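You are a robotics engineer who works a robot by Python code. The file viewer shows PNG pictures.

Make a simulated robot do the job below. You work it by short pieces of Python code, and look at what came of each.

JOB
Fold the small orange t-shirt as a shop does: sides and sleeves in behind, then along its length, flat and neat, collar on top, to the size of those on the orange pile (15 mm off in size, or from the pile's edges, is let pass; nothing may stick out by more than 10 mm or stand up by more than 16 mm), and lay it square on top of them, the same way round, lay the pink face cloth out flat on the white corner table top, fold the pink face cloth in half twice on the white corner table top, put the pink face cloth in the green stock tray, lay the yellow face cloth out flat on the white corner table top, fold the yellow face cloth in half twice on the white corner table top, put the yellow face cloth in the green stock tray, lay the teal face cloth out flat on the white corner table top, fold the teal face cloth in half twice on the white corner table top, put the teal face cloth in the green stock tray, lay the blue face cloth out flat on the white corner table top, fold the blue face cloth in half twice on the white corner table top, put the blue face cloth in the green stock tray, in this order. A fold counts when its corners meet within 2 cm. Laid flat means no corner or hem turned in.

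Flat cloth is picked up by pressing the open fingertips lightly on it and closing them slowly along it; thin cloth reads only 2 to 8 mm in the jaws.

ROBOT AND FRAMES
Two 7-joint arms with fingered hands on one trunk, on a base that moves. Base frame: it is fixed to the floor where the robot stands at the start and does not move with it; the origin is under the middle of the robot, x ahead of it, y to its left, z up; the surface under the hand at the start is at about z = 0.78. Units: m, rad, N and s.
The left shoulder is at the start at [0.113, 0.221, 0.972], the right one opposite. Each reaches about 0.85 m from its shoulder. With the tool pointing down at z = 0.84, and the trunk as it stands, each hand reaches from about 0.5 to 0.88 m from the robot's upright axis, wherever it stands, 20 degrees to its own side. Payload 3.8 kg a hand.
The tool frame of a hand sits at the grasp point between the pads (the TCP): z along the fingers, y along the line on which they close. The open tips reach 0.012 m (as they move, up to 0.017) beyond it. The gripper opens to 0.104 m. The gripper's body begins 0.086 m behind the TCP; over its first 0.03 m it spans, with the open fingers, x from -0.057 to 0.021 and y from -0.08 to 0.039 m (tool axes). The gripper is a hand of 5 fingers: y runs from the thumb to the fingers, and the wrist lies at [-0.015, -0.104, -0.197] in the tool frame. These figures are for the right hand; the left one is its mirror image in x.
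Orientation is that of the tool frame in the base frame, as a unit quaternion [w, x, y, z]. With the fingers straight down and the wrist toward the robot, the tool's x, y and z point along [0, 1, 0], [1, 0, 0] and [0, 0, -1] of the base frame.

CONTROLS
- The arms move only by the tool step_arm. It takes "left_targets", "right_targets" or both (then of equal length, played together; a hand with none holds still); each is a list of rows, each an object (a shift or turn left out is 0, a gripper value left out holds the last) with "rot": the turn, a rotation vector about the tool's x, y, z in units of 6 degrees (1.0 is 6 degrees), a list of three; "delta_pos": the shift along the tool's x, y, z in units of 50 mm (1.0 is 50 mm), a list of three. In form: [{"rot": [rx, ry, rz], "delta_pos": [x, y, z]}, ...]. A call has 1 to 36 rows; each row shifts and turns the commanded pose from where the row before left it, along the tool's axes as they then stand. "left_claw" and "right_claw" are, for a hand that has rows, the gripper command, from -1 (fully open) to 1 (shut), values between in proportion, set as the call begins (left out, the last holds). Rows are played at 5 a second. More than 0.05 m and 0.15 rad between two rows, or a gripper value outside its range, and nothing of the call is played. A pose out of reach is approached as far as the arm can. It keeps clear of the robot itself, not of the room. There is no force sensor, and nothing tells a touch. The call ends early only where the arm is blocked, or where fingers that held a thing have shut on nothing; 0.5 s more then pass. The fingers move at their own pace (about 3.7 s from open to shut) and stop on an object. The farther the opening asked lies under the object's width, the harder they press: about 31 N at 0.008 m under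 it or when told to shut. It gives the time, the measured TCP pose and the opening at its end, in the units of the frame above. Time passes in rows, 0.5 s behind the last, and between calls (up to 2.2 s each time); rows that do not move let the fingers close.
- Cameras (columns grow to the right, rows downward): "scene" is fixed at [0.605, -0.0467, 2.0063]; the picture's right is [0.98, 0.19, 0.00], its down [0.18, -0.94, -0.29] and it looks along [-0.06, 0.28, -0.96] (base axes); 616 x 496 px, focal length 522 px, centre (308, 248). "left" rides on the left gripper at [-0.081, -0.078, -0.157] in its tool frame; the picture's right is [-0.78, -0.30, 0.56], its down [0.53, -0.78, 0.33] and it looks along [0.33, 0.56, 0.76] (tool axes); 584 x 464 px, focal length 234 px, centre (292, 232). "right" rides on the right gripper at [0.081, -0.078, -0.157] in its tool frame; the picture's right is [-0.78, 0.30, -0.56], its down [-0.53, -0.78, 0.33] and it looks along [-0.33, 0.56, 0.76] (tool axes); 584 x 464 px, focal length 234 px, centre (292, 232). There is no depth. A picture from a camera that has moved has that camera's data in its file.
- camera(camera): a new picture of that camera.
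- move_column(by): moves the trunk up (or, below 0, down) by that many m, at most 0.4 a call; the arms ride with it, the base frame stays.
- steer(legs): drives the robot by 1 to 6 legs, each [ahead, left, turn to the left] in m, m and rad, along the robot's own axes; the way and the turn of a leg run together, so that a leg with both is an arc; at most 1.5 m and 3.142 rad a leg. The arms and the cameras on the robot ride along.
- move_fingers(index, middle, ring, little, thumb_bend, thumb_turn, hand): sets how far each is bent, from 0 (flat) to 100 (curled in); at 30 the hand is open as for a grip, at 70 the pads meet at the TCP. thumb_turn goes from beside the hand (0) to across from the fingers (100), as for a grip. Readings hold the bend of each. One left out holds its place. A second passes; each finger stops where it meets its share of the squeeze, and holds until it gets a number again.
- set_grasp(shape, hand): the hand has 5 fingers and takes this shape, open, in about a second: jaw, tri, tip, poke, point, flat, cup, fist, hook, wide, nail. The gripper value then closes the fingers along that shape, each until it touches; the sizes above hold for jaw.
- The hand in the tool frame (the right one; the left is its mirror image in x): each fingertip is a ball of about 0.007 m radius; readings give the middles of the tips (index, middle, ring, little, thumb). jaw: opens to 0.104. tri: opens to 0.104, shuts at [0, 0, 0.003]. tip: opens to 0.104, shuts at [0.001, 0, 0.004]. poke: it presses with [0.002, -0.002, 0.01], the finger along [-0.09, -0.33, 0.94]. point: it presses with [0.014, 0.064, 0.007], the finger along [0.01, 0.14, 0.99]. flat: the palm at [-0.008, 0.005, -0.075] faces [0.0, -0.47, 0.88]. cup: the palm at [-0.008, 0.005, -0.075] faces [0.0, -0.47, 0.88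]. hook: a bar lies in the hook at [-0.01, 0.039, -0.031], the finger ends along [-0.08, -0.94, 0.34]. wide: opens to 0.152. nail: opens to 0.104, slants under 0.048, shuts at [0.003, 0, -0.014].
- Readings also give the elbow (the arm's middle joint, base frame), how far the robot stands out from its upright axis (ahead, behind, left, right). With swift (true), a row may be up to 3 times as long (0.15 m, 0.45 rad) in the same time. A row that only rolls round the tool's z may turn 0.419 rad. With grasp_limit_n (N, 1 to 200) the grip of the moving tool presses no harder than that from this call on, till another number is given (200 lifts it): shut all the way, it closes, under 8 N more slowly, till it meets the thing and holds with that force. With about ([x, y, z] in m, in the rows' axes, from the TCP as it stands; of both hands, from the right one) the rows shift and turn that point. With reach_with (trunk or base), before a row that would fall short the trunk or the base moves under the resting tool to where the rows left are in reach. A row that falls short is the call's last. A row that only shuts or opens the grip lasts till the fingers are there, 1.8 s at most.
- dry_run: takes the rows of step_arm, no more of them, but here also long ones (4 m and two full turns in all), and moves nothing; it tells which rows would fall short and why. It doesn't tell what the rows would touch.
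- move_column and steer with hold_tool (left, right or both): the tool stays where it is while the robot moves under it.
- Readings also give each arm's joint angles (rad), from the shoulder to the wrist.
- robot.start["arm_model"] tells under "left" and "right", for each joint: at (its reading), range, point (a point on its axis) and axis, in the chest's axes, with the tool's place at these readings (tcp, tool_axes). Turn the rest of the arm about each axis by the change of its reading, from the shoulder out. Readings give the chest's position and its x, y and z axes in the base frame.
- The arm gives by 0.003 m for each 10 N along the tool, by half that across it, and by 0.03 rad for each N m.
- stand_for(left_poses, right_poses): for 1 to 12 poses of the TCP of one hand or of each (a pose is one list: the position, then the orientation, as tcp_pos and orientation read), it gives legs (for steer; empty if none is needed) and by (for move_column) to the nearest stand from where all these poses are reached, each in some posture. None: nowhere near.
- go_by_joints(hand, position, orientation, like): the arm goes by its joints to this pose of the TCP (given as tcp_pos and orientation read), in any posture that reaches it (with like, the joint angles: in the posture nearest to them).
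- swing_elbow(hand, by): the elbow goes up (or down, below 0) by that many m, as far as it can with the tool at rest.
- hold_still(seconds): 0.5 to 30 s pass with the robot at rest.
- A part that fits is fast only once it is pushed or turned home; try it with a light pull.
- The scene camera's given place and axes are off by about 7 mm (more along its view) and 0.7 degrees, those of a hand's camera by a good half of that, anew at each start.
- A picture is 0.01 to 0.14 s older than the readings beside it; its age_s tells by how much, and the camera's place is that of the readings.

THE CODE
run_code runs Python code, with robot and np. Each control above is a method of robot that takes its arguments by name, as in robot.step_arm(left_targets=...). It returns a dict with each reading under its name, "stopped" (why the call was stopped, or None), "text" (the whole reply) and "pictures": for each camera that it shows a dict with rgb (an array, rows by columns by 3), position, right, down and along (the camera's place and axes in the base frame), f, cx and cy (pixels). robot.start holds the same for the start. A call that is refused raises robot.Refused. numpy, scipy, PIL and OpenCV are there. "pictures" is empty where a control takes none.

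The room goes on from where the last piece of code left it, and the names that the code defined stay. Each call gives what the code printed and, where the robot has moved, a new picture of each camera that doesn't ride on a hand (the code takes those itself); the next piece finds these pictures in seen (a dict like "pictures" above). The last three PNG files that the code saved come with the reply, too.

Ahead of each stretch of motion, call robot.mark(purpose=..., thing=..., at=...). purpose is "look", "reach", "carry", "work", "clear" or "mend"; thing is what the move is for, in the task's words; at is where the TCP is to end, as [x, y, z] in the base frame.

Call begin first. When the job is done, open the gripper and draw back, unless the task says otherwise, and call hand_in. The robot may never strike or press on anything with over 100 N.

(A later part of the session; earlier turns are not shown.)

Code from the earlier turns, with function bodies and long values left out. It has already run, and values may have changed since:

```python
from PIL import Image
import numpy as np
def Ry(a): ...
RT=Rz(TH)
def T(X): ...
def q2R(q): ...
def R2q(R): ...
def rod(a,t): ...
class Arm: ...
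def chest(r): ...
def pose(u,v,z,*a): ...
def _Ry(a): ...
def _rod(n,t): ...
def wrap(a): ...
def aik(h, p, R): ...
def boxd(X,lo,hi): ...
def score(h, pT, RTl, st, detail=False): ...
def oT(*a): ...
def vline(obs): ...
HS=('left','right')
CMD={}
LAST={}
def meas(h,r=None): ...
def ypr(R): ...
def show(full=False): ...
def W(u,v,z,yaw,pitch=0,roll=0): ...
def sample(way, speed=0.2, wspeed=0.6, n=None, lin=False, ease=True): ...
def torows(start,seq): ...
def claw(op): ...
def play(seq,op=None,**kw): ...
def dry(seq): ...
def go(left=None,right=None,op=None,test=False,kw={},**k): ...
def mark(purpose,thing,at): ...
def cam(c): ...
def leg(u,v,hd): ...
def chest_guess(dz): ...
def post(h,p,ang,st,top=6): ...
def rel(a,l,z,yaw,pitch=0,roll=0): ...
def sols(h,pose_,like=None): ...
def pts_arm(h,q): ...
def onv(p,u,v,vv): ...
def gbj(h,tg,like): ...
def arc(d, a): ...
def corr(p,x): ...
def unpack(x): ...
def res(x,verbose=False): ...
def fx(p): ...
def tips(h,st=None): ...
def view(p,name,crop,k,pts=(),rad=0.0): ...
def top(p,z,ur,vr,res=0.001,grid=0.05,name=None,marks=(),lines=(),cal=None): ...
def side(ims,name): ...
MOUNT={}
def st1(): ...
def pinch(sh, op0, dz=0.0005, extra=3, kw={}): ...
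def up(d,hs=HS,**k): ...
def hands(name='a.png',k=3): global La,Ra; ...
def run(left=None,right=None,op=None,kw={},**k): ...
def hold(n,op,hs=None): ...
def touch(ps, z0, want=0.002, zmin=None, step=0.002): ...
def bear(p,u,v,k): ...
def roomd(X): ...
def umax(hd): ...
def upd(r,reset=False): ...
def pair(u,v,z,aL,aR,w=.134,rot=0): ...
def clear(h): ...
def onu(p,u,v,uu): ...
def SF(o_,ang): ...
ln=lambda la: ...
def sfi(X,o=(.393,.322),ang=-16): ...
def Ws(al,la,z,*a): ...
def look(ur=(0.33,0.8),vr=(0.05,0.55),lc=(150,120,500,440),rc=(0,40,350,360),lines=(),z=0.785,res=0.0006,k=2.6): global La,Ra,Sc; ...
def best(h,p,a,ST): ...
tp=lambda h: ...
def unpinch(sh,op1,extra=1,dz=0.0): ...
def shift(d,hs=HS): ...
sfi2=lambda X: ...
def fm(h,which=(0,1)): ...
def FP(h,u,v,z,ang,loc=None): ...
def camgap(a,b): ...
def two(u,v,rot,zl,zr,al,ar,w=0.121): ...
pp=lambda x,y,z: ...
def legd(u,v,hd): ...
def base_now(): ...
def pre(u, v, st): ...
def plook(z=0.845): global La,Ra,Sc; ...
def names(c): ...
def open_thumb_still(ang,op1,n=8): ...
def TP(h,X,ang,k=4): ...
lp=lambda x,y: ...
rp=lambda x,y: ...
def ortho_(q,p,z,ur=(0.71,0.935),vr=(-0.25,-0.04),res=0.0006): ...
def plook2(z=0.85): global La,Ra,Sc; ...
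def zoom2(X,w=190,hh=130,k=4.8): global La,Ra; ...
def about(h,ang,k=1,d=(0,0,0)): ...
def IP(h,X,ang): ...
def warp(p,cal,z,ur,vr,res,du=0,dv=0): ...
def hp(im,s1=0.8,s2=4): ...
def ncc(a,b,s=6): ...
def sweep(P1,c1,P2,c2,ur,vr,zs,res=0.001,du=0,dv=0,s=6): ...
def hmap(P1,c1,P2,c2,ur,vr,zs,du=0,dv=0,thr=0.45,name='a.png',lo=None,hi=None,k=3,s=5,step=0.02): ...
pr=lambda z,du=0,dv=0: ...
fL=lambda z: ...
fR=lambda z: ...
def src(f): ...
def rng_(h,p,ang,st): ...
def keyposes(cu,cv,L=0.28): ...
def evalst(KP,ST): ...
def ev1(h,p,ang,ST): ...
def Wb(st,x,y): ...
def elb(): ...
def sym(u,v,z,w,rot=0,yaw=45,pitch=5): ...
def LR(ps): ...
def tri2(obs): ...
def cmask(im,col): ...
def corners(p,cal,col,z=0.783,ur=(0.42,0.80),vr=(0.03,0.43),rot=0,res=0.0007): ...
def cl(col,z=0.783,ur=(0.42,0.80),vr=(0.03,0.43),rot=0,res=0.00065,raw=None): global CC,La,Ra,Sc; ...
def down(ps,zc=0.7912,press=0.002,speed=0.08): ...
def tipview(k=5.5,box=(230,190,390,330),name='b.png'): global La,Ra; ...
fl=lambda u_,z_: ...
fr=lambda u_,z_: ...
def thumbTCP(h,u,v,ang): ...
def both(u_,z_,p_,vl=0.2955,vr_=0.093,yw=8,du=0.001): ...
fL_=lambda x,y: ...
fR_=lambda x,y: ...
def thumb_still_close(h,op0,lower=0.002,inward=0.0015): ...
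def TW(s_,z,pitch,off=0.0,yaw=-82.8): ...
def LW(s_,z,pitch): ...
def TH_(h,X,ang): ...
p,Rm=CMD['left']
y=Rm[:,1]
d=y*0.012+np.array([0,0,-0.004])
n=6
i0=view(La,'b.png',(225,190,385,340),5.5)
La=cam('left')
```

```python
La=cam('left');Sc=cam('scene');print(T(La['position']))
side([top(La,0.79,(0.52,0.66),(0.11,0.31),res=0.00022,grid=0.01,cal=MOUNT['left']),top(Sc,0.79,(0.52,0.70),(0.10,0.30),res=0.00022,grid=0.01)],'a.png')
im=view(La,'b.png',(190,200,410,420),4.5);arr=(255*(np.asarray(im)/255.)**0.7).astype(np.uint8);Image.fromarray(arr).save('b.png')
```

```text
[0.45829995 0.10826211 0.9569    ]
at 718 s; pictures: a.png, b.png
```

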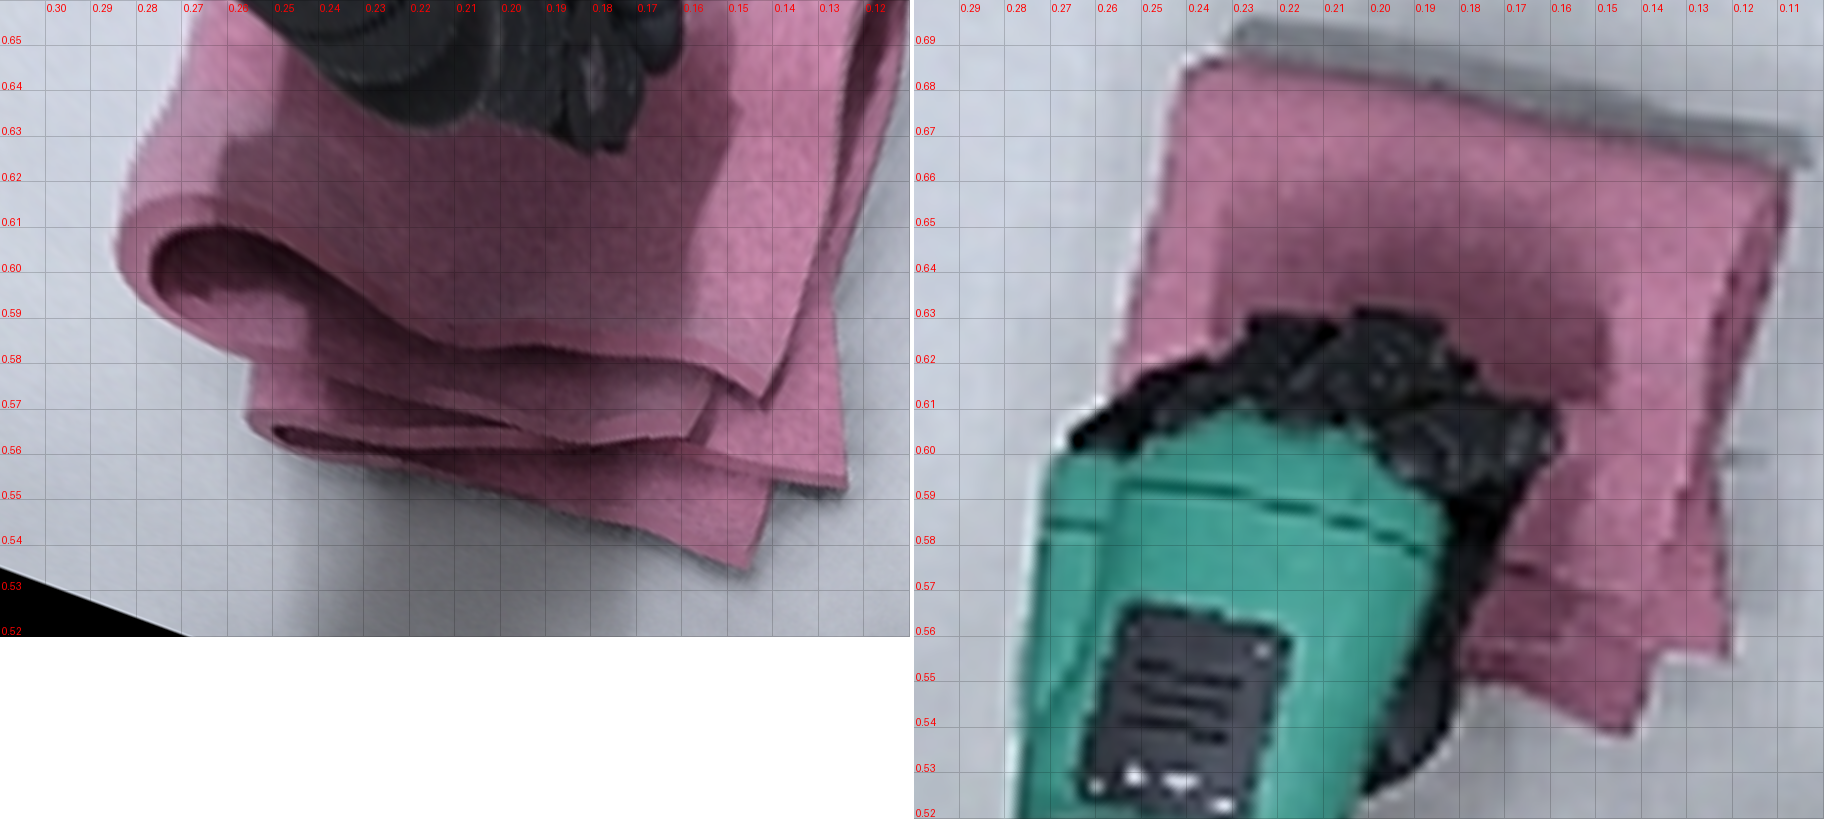

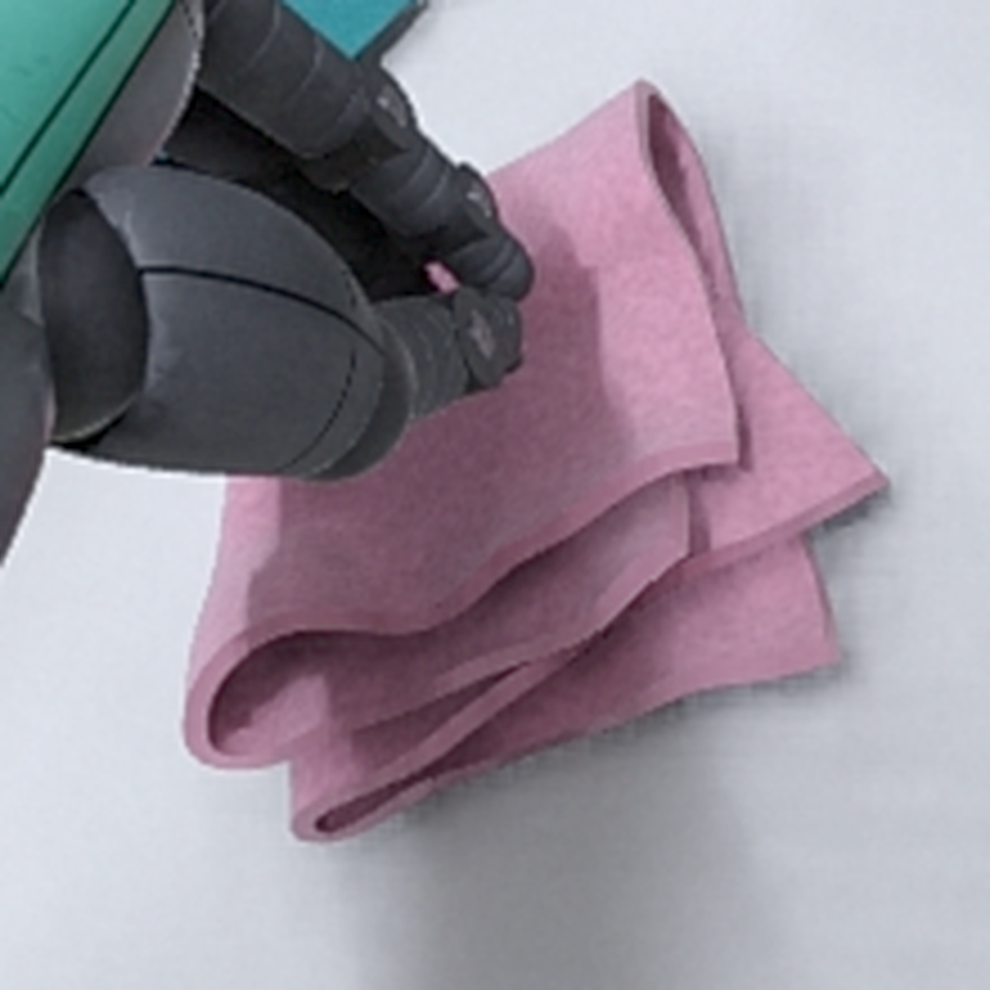

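```python
for st in [(0.078,0.113,-7.8,0.17),(0.05,0.11,0,0.17)]:
    print(st)
    for h,p,ang in [('left',(0.54,0.33,0.817),(-42,18,0)),('right',(0.54,0.152,0.817),(42,18,0)),('left',(0.78,0.33,1.012),(-42,15,0)),('right',(0.78,0.152,1.012),(42,15,0)),
        ('left',(0.735,0.335,0.79),(-10,0,0)),('right',(0.735,0.15,0.79),(10,0,0)),('left',(0.55,0.335,0.812),(-10,20,0)),('right',(0.55,0.15,0.812),(10,20,0)),
        ('left',(0.57,0.35,0.79),(-90,5,0)),('left',(0.57,0.17,0.81),(-90,-10,0)),('right',(0.525,0.135,0.795),(45,13,0)),('right',(0.61,-0.05,0.95),(52,5,0)),('right',(0.53,-0.165,0.805),(52,-5,0)),('right',(0.575,0.135,0.795),(60,15,0))]:
        print('  ',rng_(h,p,ang,st))
```

```text
(0.078, 0.113, -7.8, 0.17)
   l (0.54, 0.33, 0.817) (-42, 18, 0) slack 0.261 n 4 bestsc 0.10 elb u 0.42..0.43 v 0.21..0.23 z 1.20..1.22 clear 0.14..0.14
   r (0.54, 0.152, 0.817) (42, 18, 0) slack 0.206 n 29 bestsc 0.22 elb u 0.16..0.38 v -0.26..-0.12 z 0.88..1.23 clear 0.04..0.04
   l (0.78, 0.33, 1.012) (-42, 15, 0) slack 0.088 n 85 bestsc 0.70 elb u 0.36..0.43 v 0.22..0.53 z 1.01..1.31 clear 0.12..0.22
   r (0.78, 0.152, 1.012) (42, 15, 0) slack 0.021 n 48 bestsc 0.17 elb u 0.37..0.39 v -0.12..-0.05 z 1.09..1.24 clear 0.15..0.24
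   l (0.735, 0.335, 0.79) (-10, 0, 0) slack 0.107 n 48 bestsc 0.79 elb u 0.31..0.43 v 0.22..0.52 z 0.92..1.20 clear 0.08..0.16
   r (0.735, 0.15, 0.79) (10, 0, 0) slack 0.008 n 36 bestsc 0.06 elb u 0.35..0.37 v -0.05..-0.03 z 1.04..1.12 clear 0.09..0.11
   l (0.55, 0.335, 0.812) (-10, 20, 0) slack 0.304 n 2 bestsc 0.23 elb u 0.21..0.23 v 0.61..0.61 z 1.12..1.14 clear 0.04..0.05
   r (0.55, 0.15, 0.812) (10, 20, 0) slack 0.200 n 30 bestsc 0.42 elb u 0.17..0.39 v -0.21..-0.07 z 0.89..1.24 clear 0.07..0.08
   l (0.57, 0.35, 0.79) (-90, 5, 0) slack 0.129 n 56 bestsc 0.58 elb u 0.26..0.44 v 0.22..0.57 z 0.91..1.22 clear 0.08..0.15
   l (0.57, 0.17, 0.81) (-90, -10, 0) slack 0.160 n 50 bestsc 0.83 elb u 0.27..0.42 v 0.23..0.49 z 0.91..1.23 clear 0.07..0.19
   r (0.525, 0.135, 0.795) (45, 13, 0) slack 0.205 n 33 bestsc 0.16 elb u 0.15..0.38 v -0.27..-0.13 z 0.88..1.22 clear 0.03..0.03
   r (0.61, -0.05, 0.95) (52, 5, 0) slack 0.167 n 52 bestsc 0.54 elb u 0.27..0.29 v -0.34..-0.06 z 0.94..1.30 clear 0.08..0.11
   r (0.53, -0.165, 0.805) (52, -5, 0) slack 0.179 n 49 bestsc 0.33 elb u 0.17..0.25 v -0.38..-0.05 z 0.90..1.20 clear 0.05..0.07
   r (0.575, 0.135, 0.795) (60, 15, 0) slack 0.142 n 39 bestsc 0.12 elb u 0.20..0.38 v -0.26..-0.10 z 0.90..1.20 clear 0.02..0.02
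(0.05, 0.11, 0, 0.17)
   l (0.54, 0.33, 0.817) (-42, 18, 0) slack 0.217 n 41 bestsc 0.60 elb u 0.11..0.22 v 0.33..0.61 z 0.88..1.18 clear 0.03..0.13
   r (0.54, 0.152, 0.817) (42, 18, 0) slack 0.209 n 30 bestsc 0.22 elb u 0.15..0.38 v -0.26..-0.10 z 0.88..1.23 clear 0.04..0.04
   l (0.78, 0.33, 1.012) (-42, 15, 0) slack 0.032 n 84 bestsc 0.26 elb u 0.35..0.39 v 0.29..0.48 z 1.07..1.25 clear 0.17..0.22
   r (0.78, 0.152, 1.012) (42, 15, 0) slack 0.024 n 51 bestsc 0.19 elb u 0.36..0.39 v -0.12..-0.02 z 1.09..1.24 clear 0.14..0.23
   l (0.735, 0.335, 0.79) (-10, 0, 0) slack 0.054 n 51 bestsc 0.43 elb u 0.31..0.38 v 0.25..0.47 z 0.97..1.17 clear 0.12..0.16
   r (0.735, 0.15, 0.79) (10, 0, 0) slack 0.011 n 41 bestsc 0.09 elb u 0.33..0.38 v -0.06..-0.01 z 1.03..1.12 clear 0.09..0.11
   l (0.55, 0.335, 0.812) (-10, 20, 0) slack 0.260 n 11 bestsc 0.29 elb u 0.10..0.24 v 0.54..0.60 z 0.97..1.17 clear 0.03..0.07
   r (0.55, 0.15, 0.812) (10, 20, 0) slack 0.203 n 30 bestsc 0.42 elb u 0.15..0.39 v -0.21..-0.08 z 0.88..1.23 clear 0.07..0.08
   l (0.57, 0.35, 0.79) (-90, 5, 0) slack 0.080 n 58 bestsc 0.63 elb u 0.26..0.39 v 0.26..0.54 z 0.94..1.18 clear 0.10..0.15
   l (0.57, 0.17, 0.81) (-90, -10, 0) slack 0.105 n 52 bestsc 0.84 elb u 0.26..0.38 v 0.24..0.46 z 0.94..1.22 clear 0.10..0.19
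   r (0.525, 0.135, 0.795) (45, 13, 0) slack 0.207 n 34 bestsc 0.16 elb u 0.14..0.38 v -0.27..-0.11 z 0.88..1.21 clear 0.03..0.03
   r (0.61, -0.05, 0.95) (52, 5, 0) slack 0.170 n 50 bestsc 0.54 elb u 0.27..0.29 v -0.34..-0.03 z 0.94..1.26 clear 0.08..0.11
   r (0.53, -0.165, 0.805) (52, -5, 0) slack 0.180 n 50 bestsc 0.33 elb u 0.17..0.37 v -0.38..-0.03 z 0.90..1.25 clear 0.05..0.07
   r (0.575, 0.135, 0.795) (60, 15, 0) slack 0.145 n 37 bestsc 0.12 elb u 0.20..0.38 v -0.26..-0.10 z 0.90..1.19 clear 0.02..0.02
at 718 s; pictures: none, as the robot has not moved
```

```python
aS=(-15,20,0)
run(left=[W(0.595,0.19,0.836,-13,20,0),W(0.587,0.213,0.83,*aS)],speed=0.03,op={'left':0.04});st1()
ERR={h:meas(h)[0]-CMD[h][0] for h in HS};print(LAST['left_fingertips'])
run(left=[TH_('left',(0.5615,0.221,0.797),aS)],speed=0.04);ERR={h:meas(h)[0]-CMD[h][0] for h in HS};print((tips('left')@RT).round(4)[4])
La=cam('left');i0=view(La,'b.png',(235,220,375,350),4.4)
run(left=[TH_('left',(0.577,0.217,0.797),aS)],speed=0.025);print((tips('left')@RT).round(4)[4])
La=cam('left');i1=view(La,'b.png',(235,220,375,350),4.4)
run(left=[TH_('left',X,aS) for X in [(0.582,0.216,0.804),(0.587,0.2145,0.813)]],speed=0.025);print((tips('left')@RT).round(4)[4])
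La=cam('left');side([i0,i1,view(La,'b.png',(235,220,375,350),4.4)],'b.png')
im=Image.open('b.png');Image.fromarray((255*(np.asarray(im)/255.)**0.7).astype(np.uint8)).save('b.png')
```

```text
l cz 0.8300 err [ 1.   0.1 -0.5] op 0.0404 tipz [0.8346 0.835  0.818 ] b [54.0, 55.0, 55.0, 55.0, 54.0, 100.0] | r cz 0.9890 err [ 0.4 -0.   0.1] op 0.0415 tipz [0.9896 0.9891 0.9812] b [54.0, 55.0, 55.0, 55.0, 53.0, 100.0]
[[-0.0065, 0.0268, 0.0043], [0.0114, 0.0266, 0.0038], [0.0274, 0.0287, -0.0005], [0.0423, 0.0296, -0.0114], [0.0002, -0.0274, 0.0023]]
[0.5616 0.2206 0.7973]
[0.5762 0.2172 0.7967]
[0.5863 0.2147 0.8135]
at 724 s; pictures: scene, b.png
```

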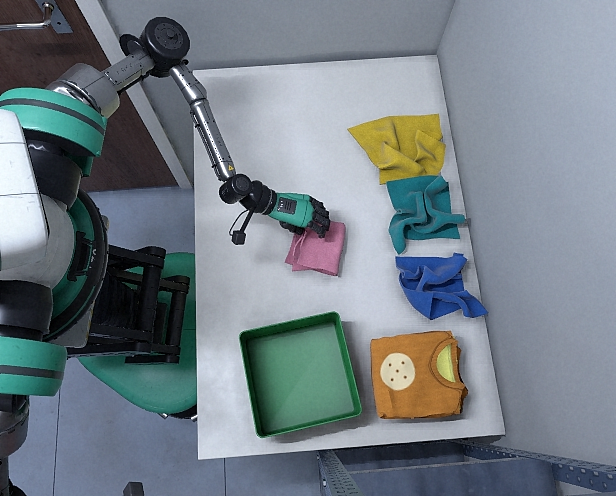

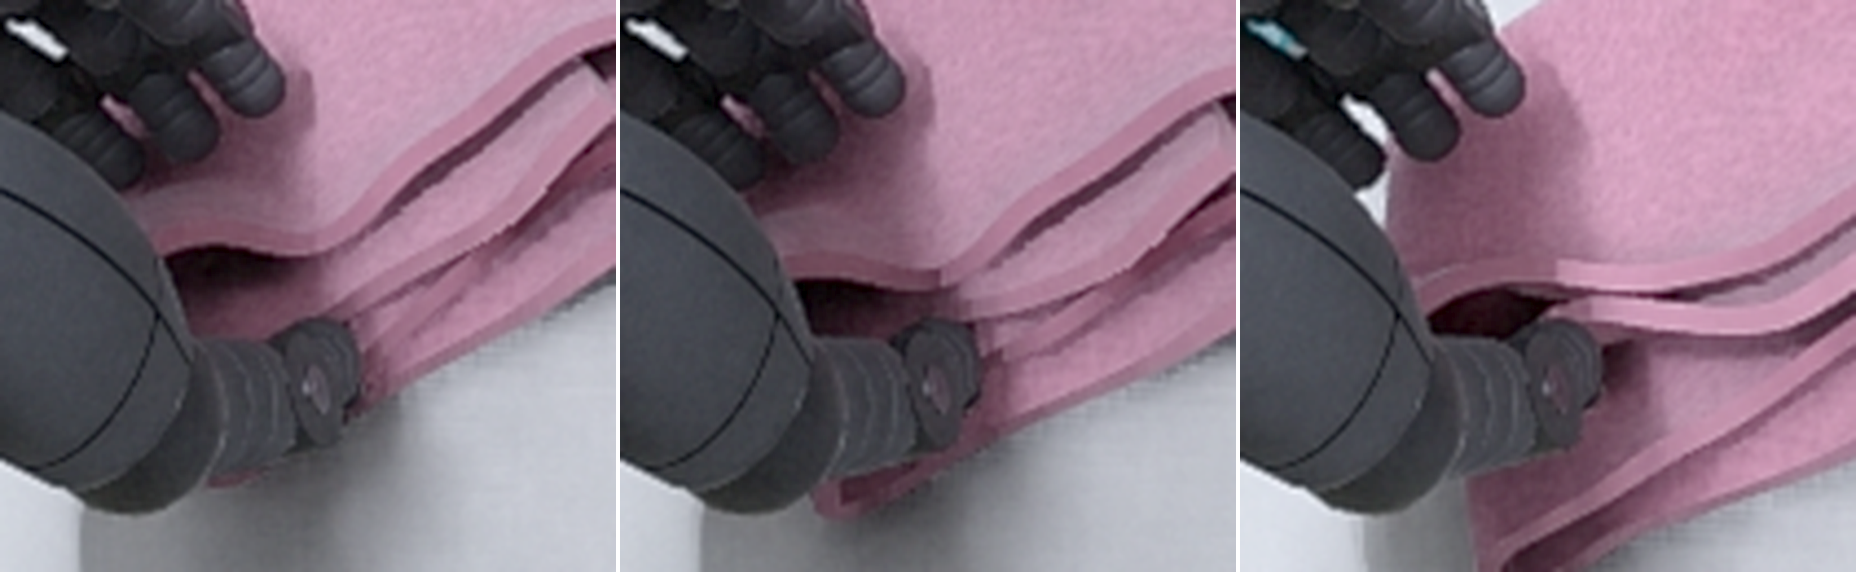

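```python
run(left=[TH_('left',X,aS) for X in [(0.593,0.213,0.822),(0.599,0.211,0.828)]],speed=0.025);print((tips('left')@RT).round(4)[4])
La=cam('left');i0=view(La,'b.png',(235,210,395,350),5.5)
run(left=[TH_('left',(0.598,0.211,0.812),aS)],speed=0.025);print((tips('left')@RT).round(4)[4])
La=cam('left');side([i0,view(La,'b.png',(235,210,395,350),5.5)],'b.png')
im=Image.open('b.png');Image.fromarray((255*(np.asarray(im)/255.)**0.7).astype(np.uint8)).save('b.png')
```

```text
[0.599  0.2111 0.8284]
[0.598  0.2102 0.8123]
at 727 s; pictures: scene, b.png
```

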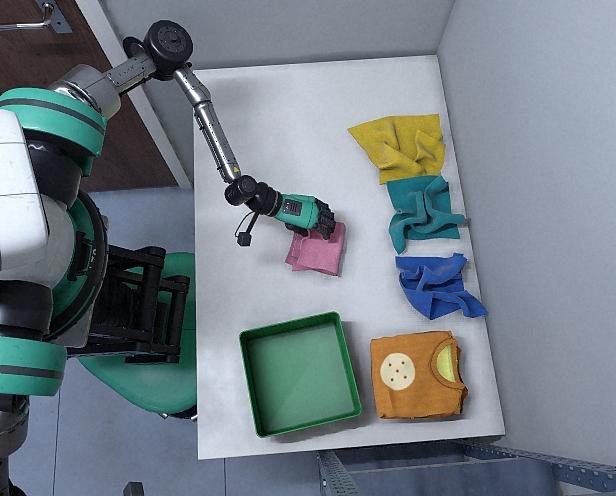

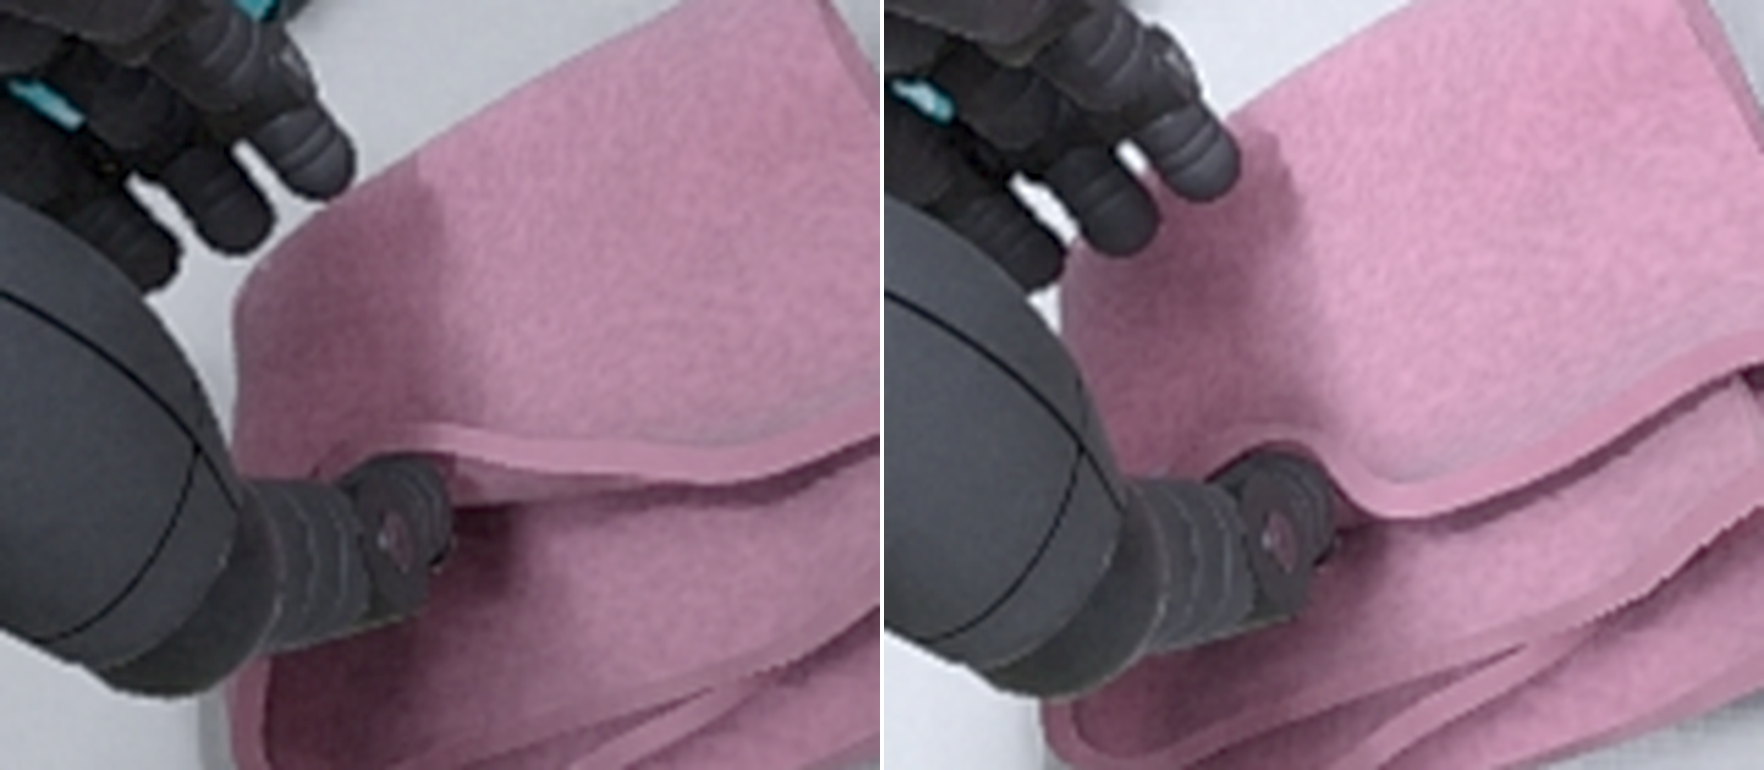

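```python
run(left=[TH_('left',X,aS) for X in [(0.580,0.213,0.811),(0.569,0.215,0.803),(0.569,0.215,0.797)]],speed=0.04)
La=cam('left');i0=view(La,'b.png',(235,220,375,350),4.4)
run(left=[TH_('left',X,aS) for X in [(0.583,0.211,0.797),(0.588,0.210,0.804),(0.593,0.2085,0.811)]],speed=0.025);print((tips('left')@RT).round(4)[4])
La=cam('left');i1=view(La,'b.png',(235,220,375,350),4.4)
side([i0,i1],'b.png')
im=Image.open('b.png');Image.fromarray((255*(np.asarray(im)/255.)**0.7).astype(np.uint8)).save('b.png')
```

```text
[0.5927 0.208  0.8112]
at 731 s; pictures: scene, b.png
```

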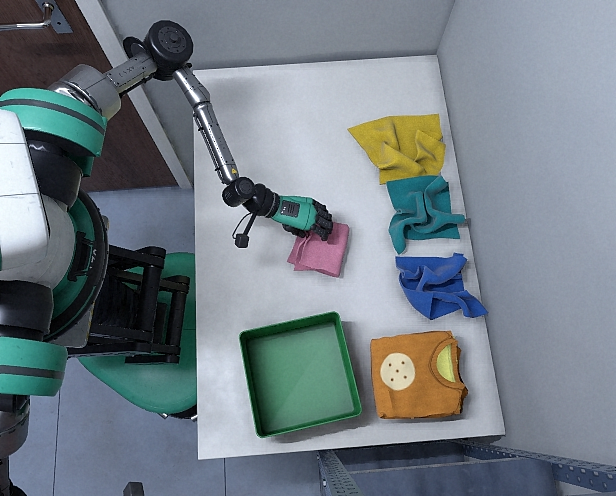

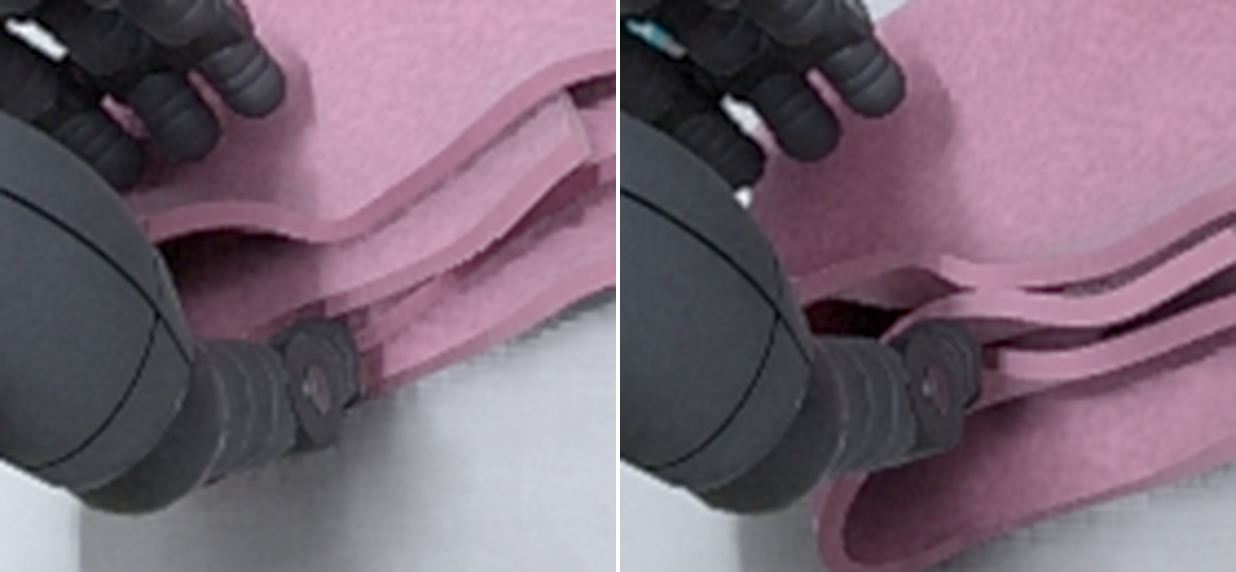

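```python
run(left=[TH_('left',(0.5925,0.208,0.8155),aS)],speed=0.02);print((tips('left')@RT).round(4)[4])
La=cam('left');im=view(La,'b.png',(235,210,395,350),6);Image.fromarray((255*(np.asarray(im)/255.)**0.7).astype(np.uint8)).save('b.png')
```

```text
[0.5917 0.2081 0.8152]
at 731 s; pictures: scene, b.png
```

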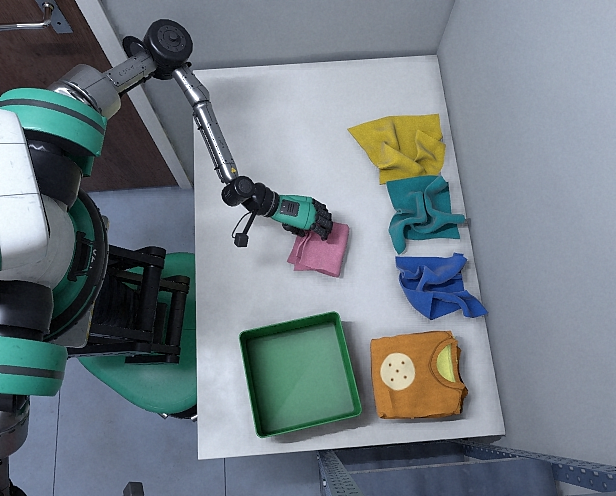

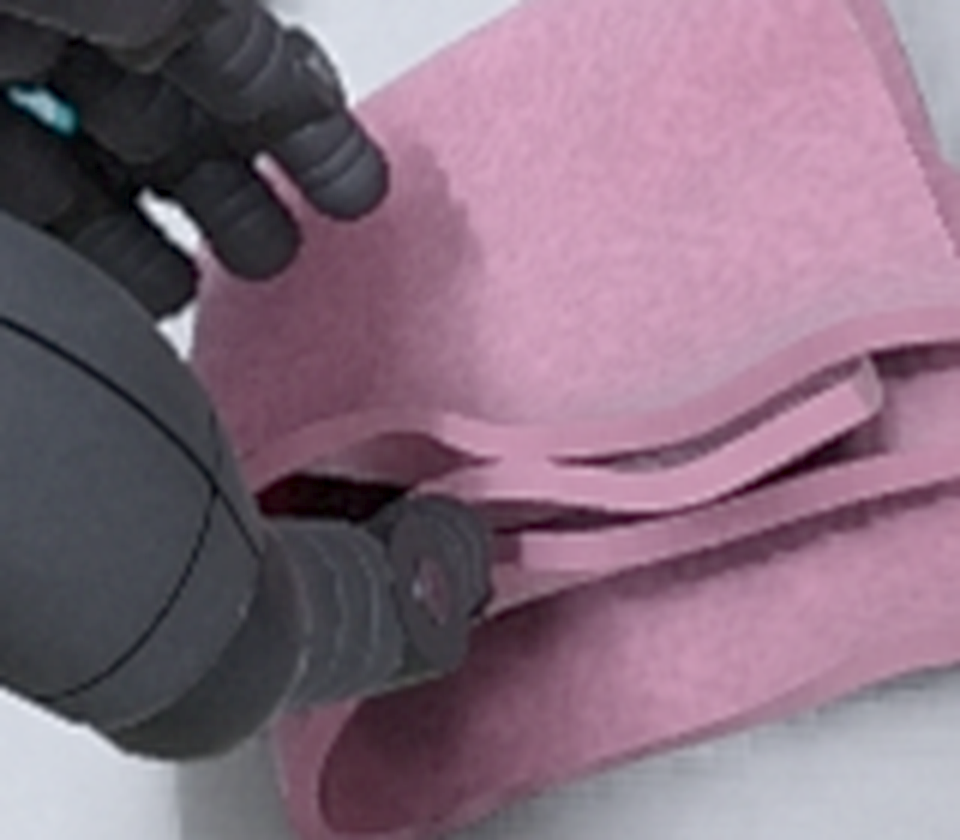

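```python
run(left=[TH_('left',(0.5905,0.2085,0.8185),aS)],speed=0.02);print((tips('left')@RT).round(4)[4])
La=cam('left');im=view(La,'b.png',(235,210,395,350),6);Image.fromarray((255*(np.asarray(im)/255.)**0.7).astype(np.uint8)).save('b.png')
```

```text
[0.5897 0.2082 0.8184]
at 732 s; pictures: scene, b.png
```

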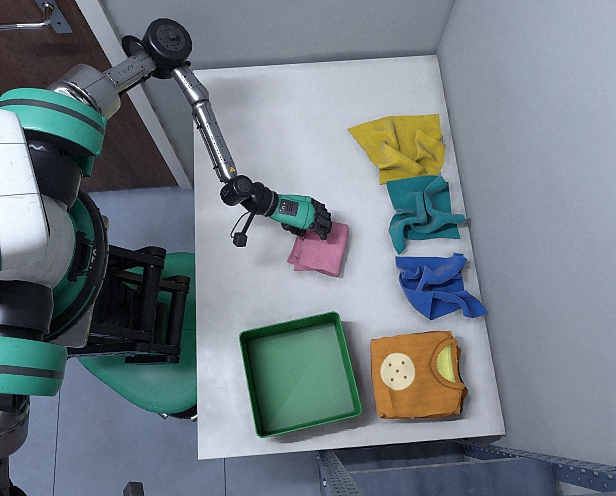

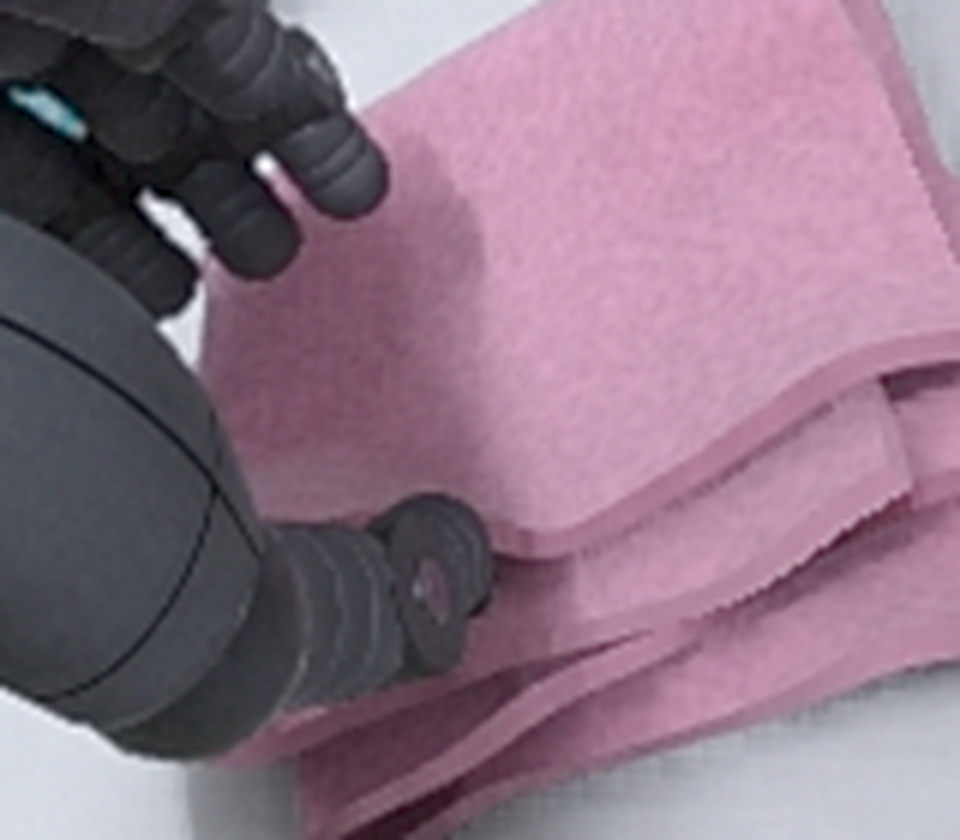

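```python
La=cam('left');Sc=cam('scene');print(T(La['position']))
side([top(La,z,(0.54,0.64),(0.11,0.29),res=0.00019,grid=0.01,cal=MOUNT['left']) for z in (0.787,0.792)],'a.png')
im=Image.open('a.png');Image.fromarray((255*(np.asarray(im)/255.)**0.7).astype(np.uint8)).save('a.png')
top(Sc,0.79,(0.53,0.72),(0.09,0.29),res=0.0002,grid=0.01,name='b.png')
```

```text
[0.47101484 0.15485891 0.9507    ]
at 732 s; pictures: a.png, b.png
```

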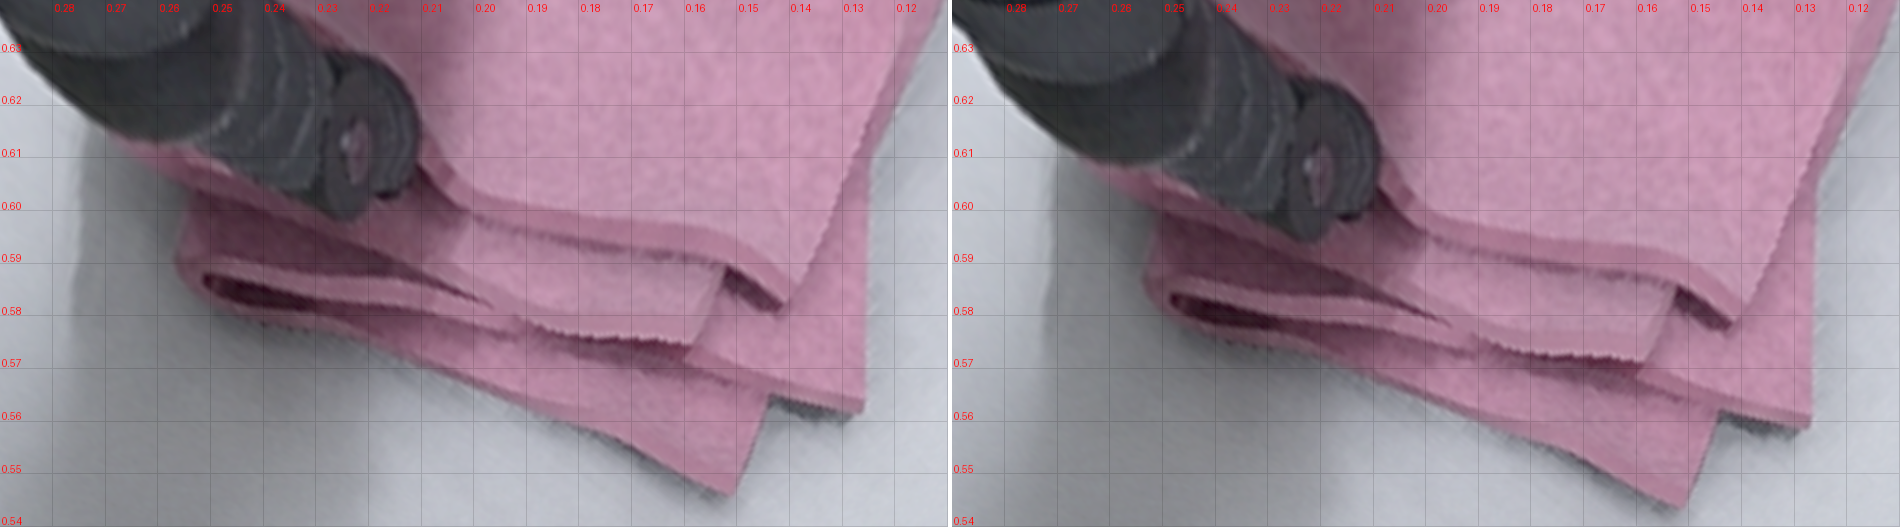

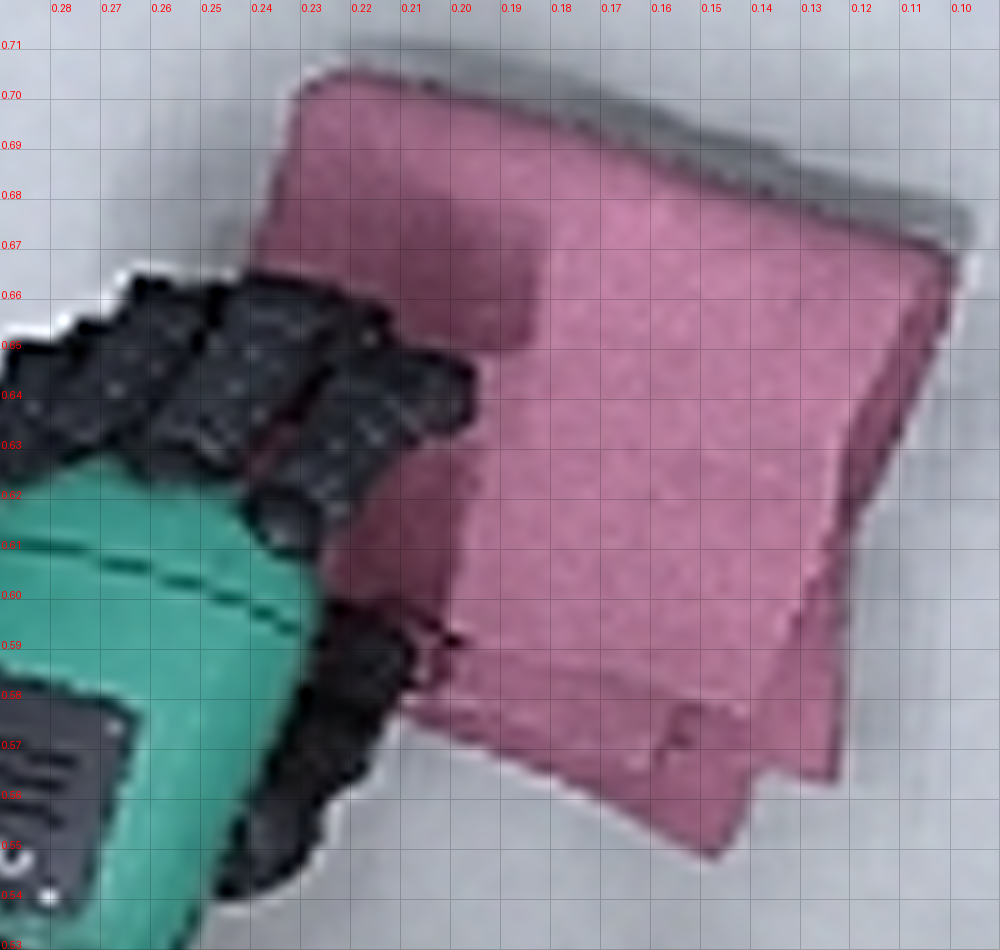

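```python
aS=(-20,3,0)
run(left=[TH_('left',(0.580,0.222,0.815),(-18,10,0)),TH_('left',(0.584,0.228,0.8045),aS)],speed=0.04);ERR={h:meas(h)[0]-CMD[h][0] for h in HS}
run(left=[TH_('left',(0.5845,0.228,0.7973),aS)],speed=0.03);st1();print((tips('left')@RT).round(4))
La=cam('left');i0=view(La,'b.png',(235,220,375,350),4.4)
pinch({'left':1},0.04,dz=0.0,kw=dict(grasp_limit_n=15));st1();print((tips('left')@RT).round(4))
La=cam('left');i1=view(La,'b.png',(235,220,375,350),4.4)
run(**shift([[0.008,-0.003,0.02]],('left',)),speed=0.04)
La=cam('left');side([i0,i1,view(La,'b.png',(225,210,405,390),3.5)],'b.png')
im=Image.open('b.png');Image.fromarray((255*(np.asarray(im)/255.)**0.7).astype(np.uint8)).save('b.png')
```

```text
l cz 0.8007 err [ 0.4 -0.5  1.1] op 0.0404 tipz [0.799  0.7995 0.798 ] b [54.0, 55.0, 55.0, 55.0, 54.0, 100.0] | r cz 0.9890 err [0.2 0.  0.1] op 0.0415 tipz [0.9896 0.9891 0.9812] b [54.0, 55.0, 55.0, 55.0, 53.0, 100.0]
[[0.6327 0.2036 0.799 ]
 [0.6385 0.2205 0.7995]
 [0.6457 0.235  0.8038]
 [0.651  0.2489 0.8147]
 [0.5839 0.2283 0.798 ]]
l cz 0.8007 err [ 0.1 -0.1  1.7] op 0.0 tipz [0.7983 0.7981 0.7982] b [69.0, 71.0, 72.0, 72.0, 67.0, 100.0] | r cz 0.9890 err [0. 0. 0.] op 0.0415 tipz [0.9894 0.989  0.9811] b [54.0, 55.0, 55.0, 55.0, 53.0, 100.0]
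[[0.6277 0.2073 0.7983]
 [0.6333 0.2214 0.7981]
 [0.6361 0.2391 0.8024]
 [0.6418 0.253  0.815 ]
 [0.6134 0.2172 0.7982]]
at 738 s; pictures: scene, b.png
```

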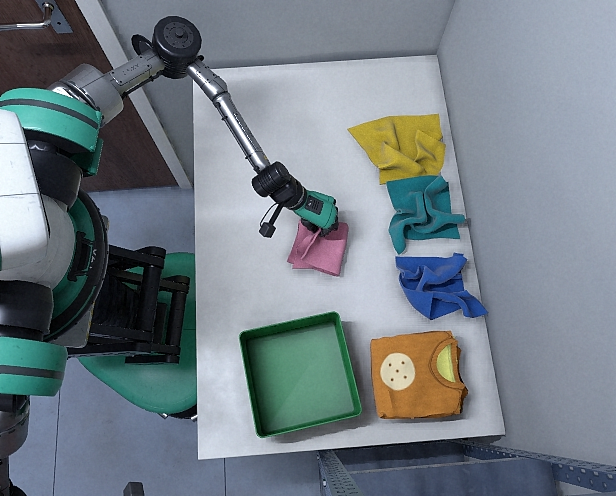

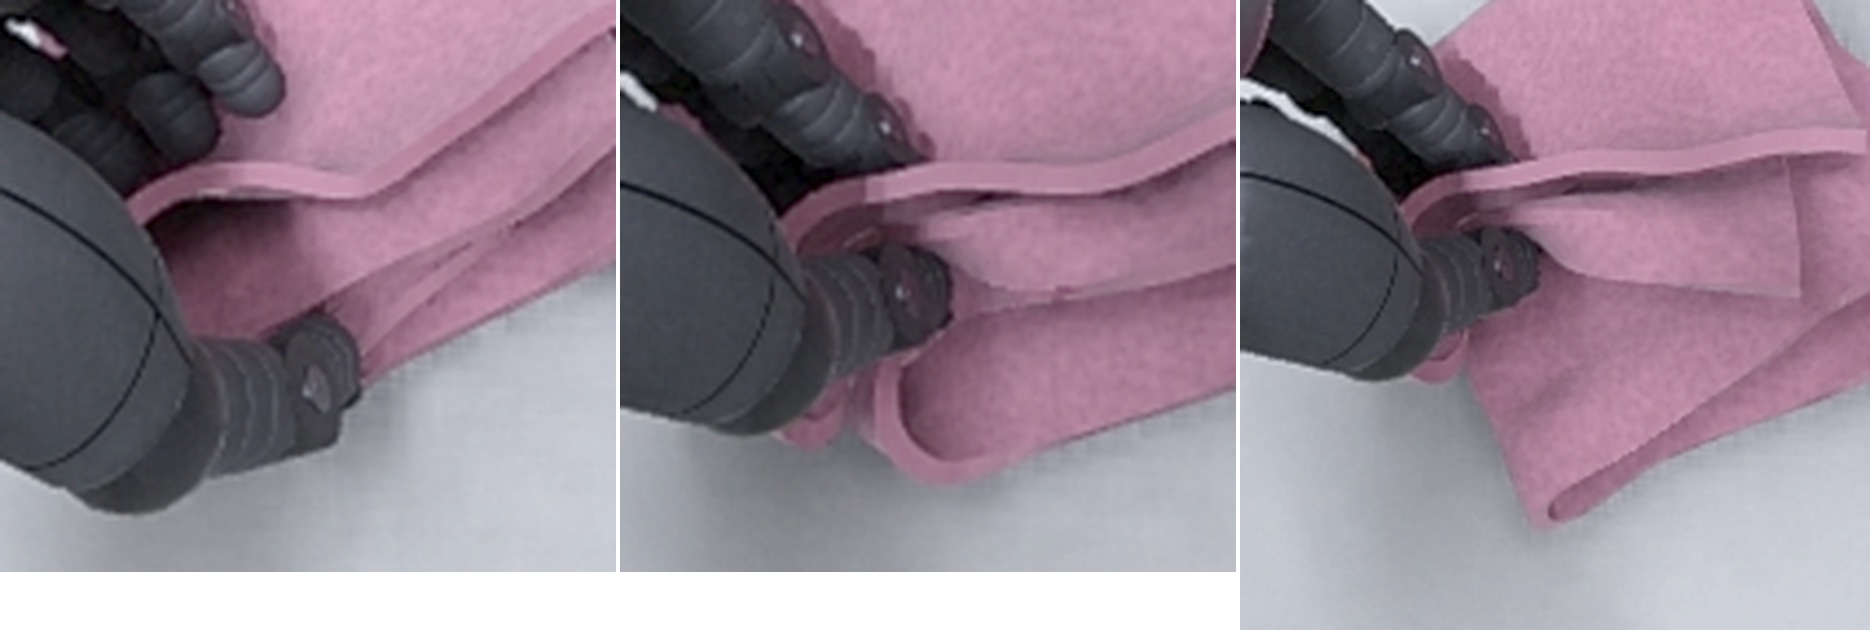

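```python
w=[W(0.665,0.215,0.88,-22,2,0),W(0.66,0.25,0.97,-40,0,0),W(0.62,0.34,1.04,-75,-3,0),W(0.597,0.41,1.035,-90,-5,0)]
mark('mend','pink face cloth',W(0.597,0.15,0.808,-90,-10,0))
run(left=w,speed=0.14);elb()
La=cam('left');Sc=cam('scene');side([view(La,'b.png',(200,150,460,400),3.4),view(Sc,'b.png',(230,90,390,250),5.3)],'b.png')
```

```text
l elbow [0.301 0.578 1.174] r elbow [ 0.02  -0.34   0.998]
at 742 s; pictures: scene, b.png
```

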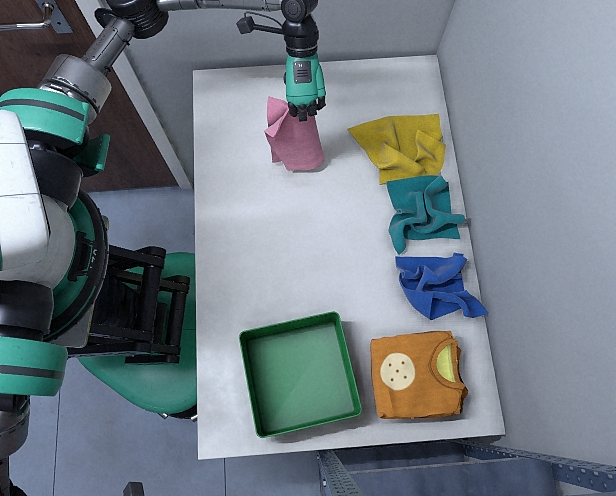

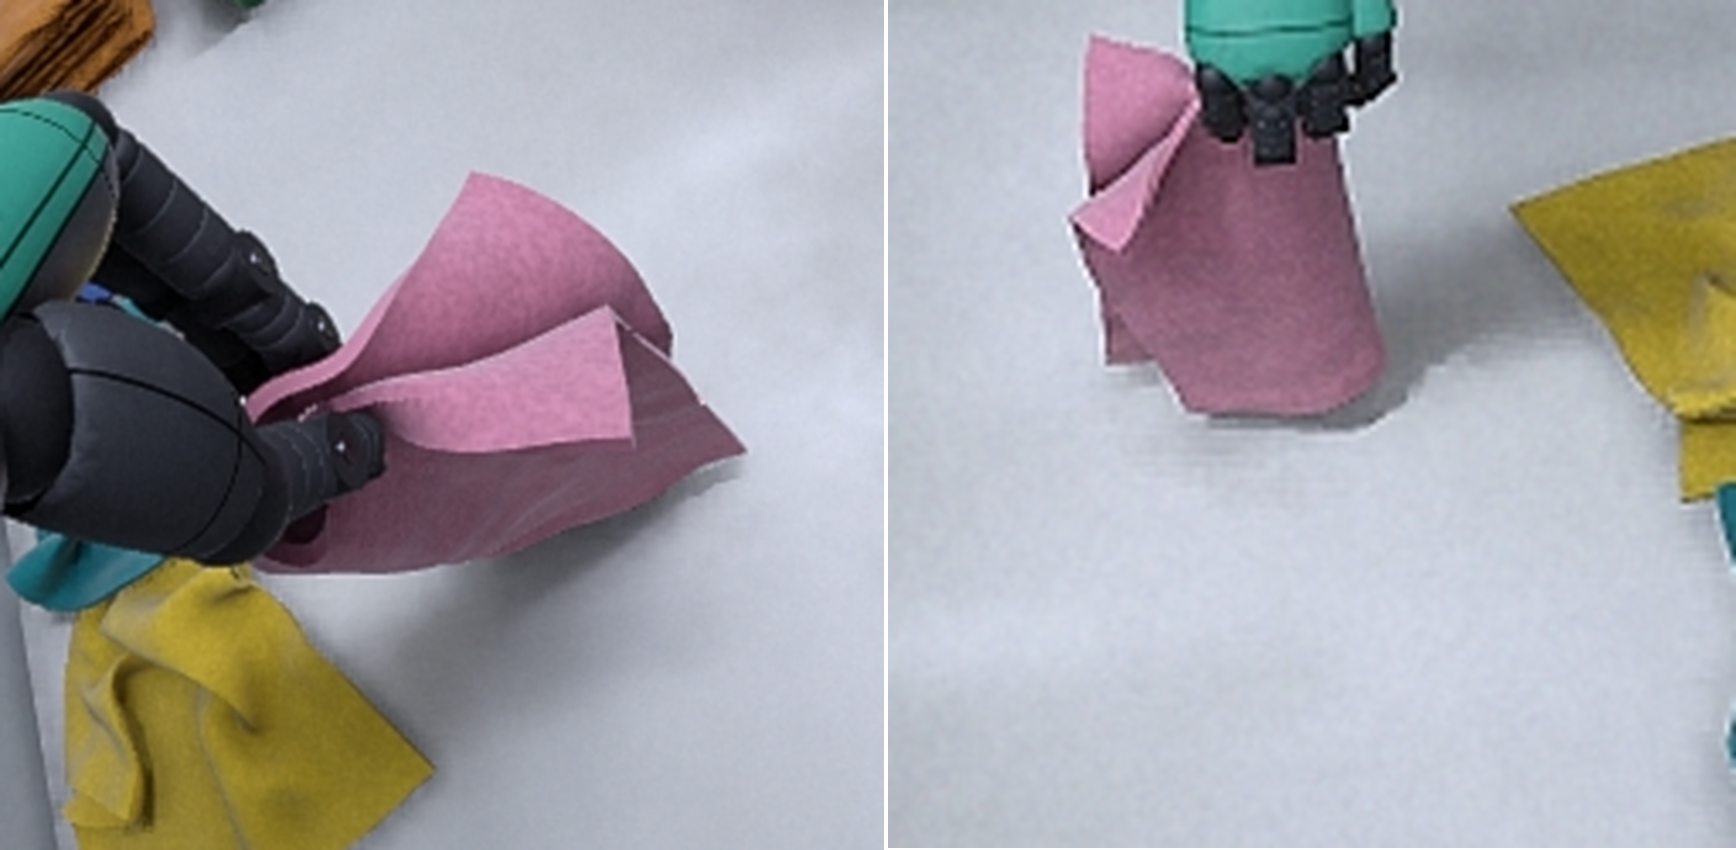

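```python
w=[W(0.597,0.365,1.008,-90,-8,0),W(0.597,0.30,0.955,-90,-10,0),W(0.597,0.24,0.90,-90,-10,0),W(0.597,0.19,0.848,-90,-10,0),W(0.597,0.152,0.808,-90,-10,0)]
run(left=w,speed=0.12);elb()
cl('pink',ur=(0.46,0.70),vr=(0.08,0.42),res=0.00055)
view(La,'b.png',(200,150,500,464),3)
```

```text
l elbow [0.403 0.462 1.103] r elbow [ 0.02  -0.341  0.999]
L nl,nr,fr,fl [[0.531, 0.306], [0.521, 0.136], [0.634, 0.133], [0.66, 0.286]]
R nl,nr,fr,fl [[0.606, 0.166], [0.604, 0.161], [0.609, 0.163], [0.609, 0.166]]
S nl,nr,fr,fl [[0.528, 0.278], [0.521, 0.135], [0.572, 0.143], [0.579, 0.268]]
at 748 s; pictures: scene, a.png, b.png
```

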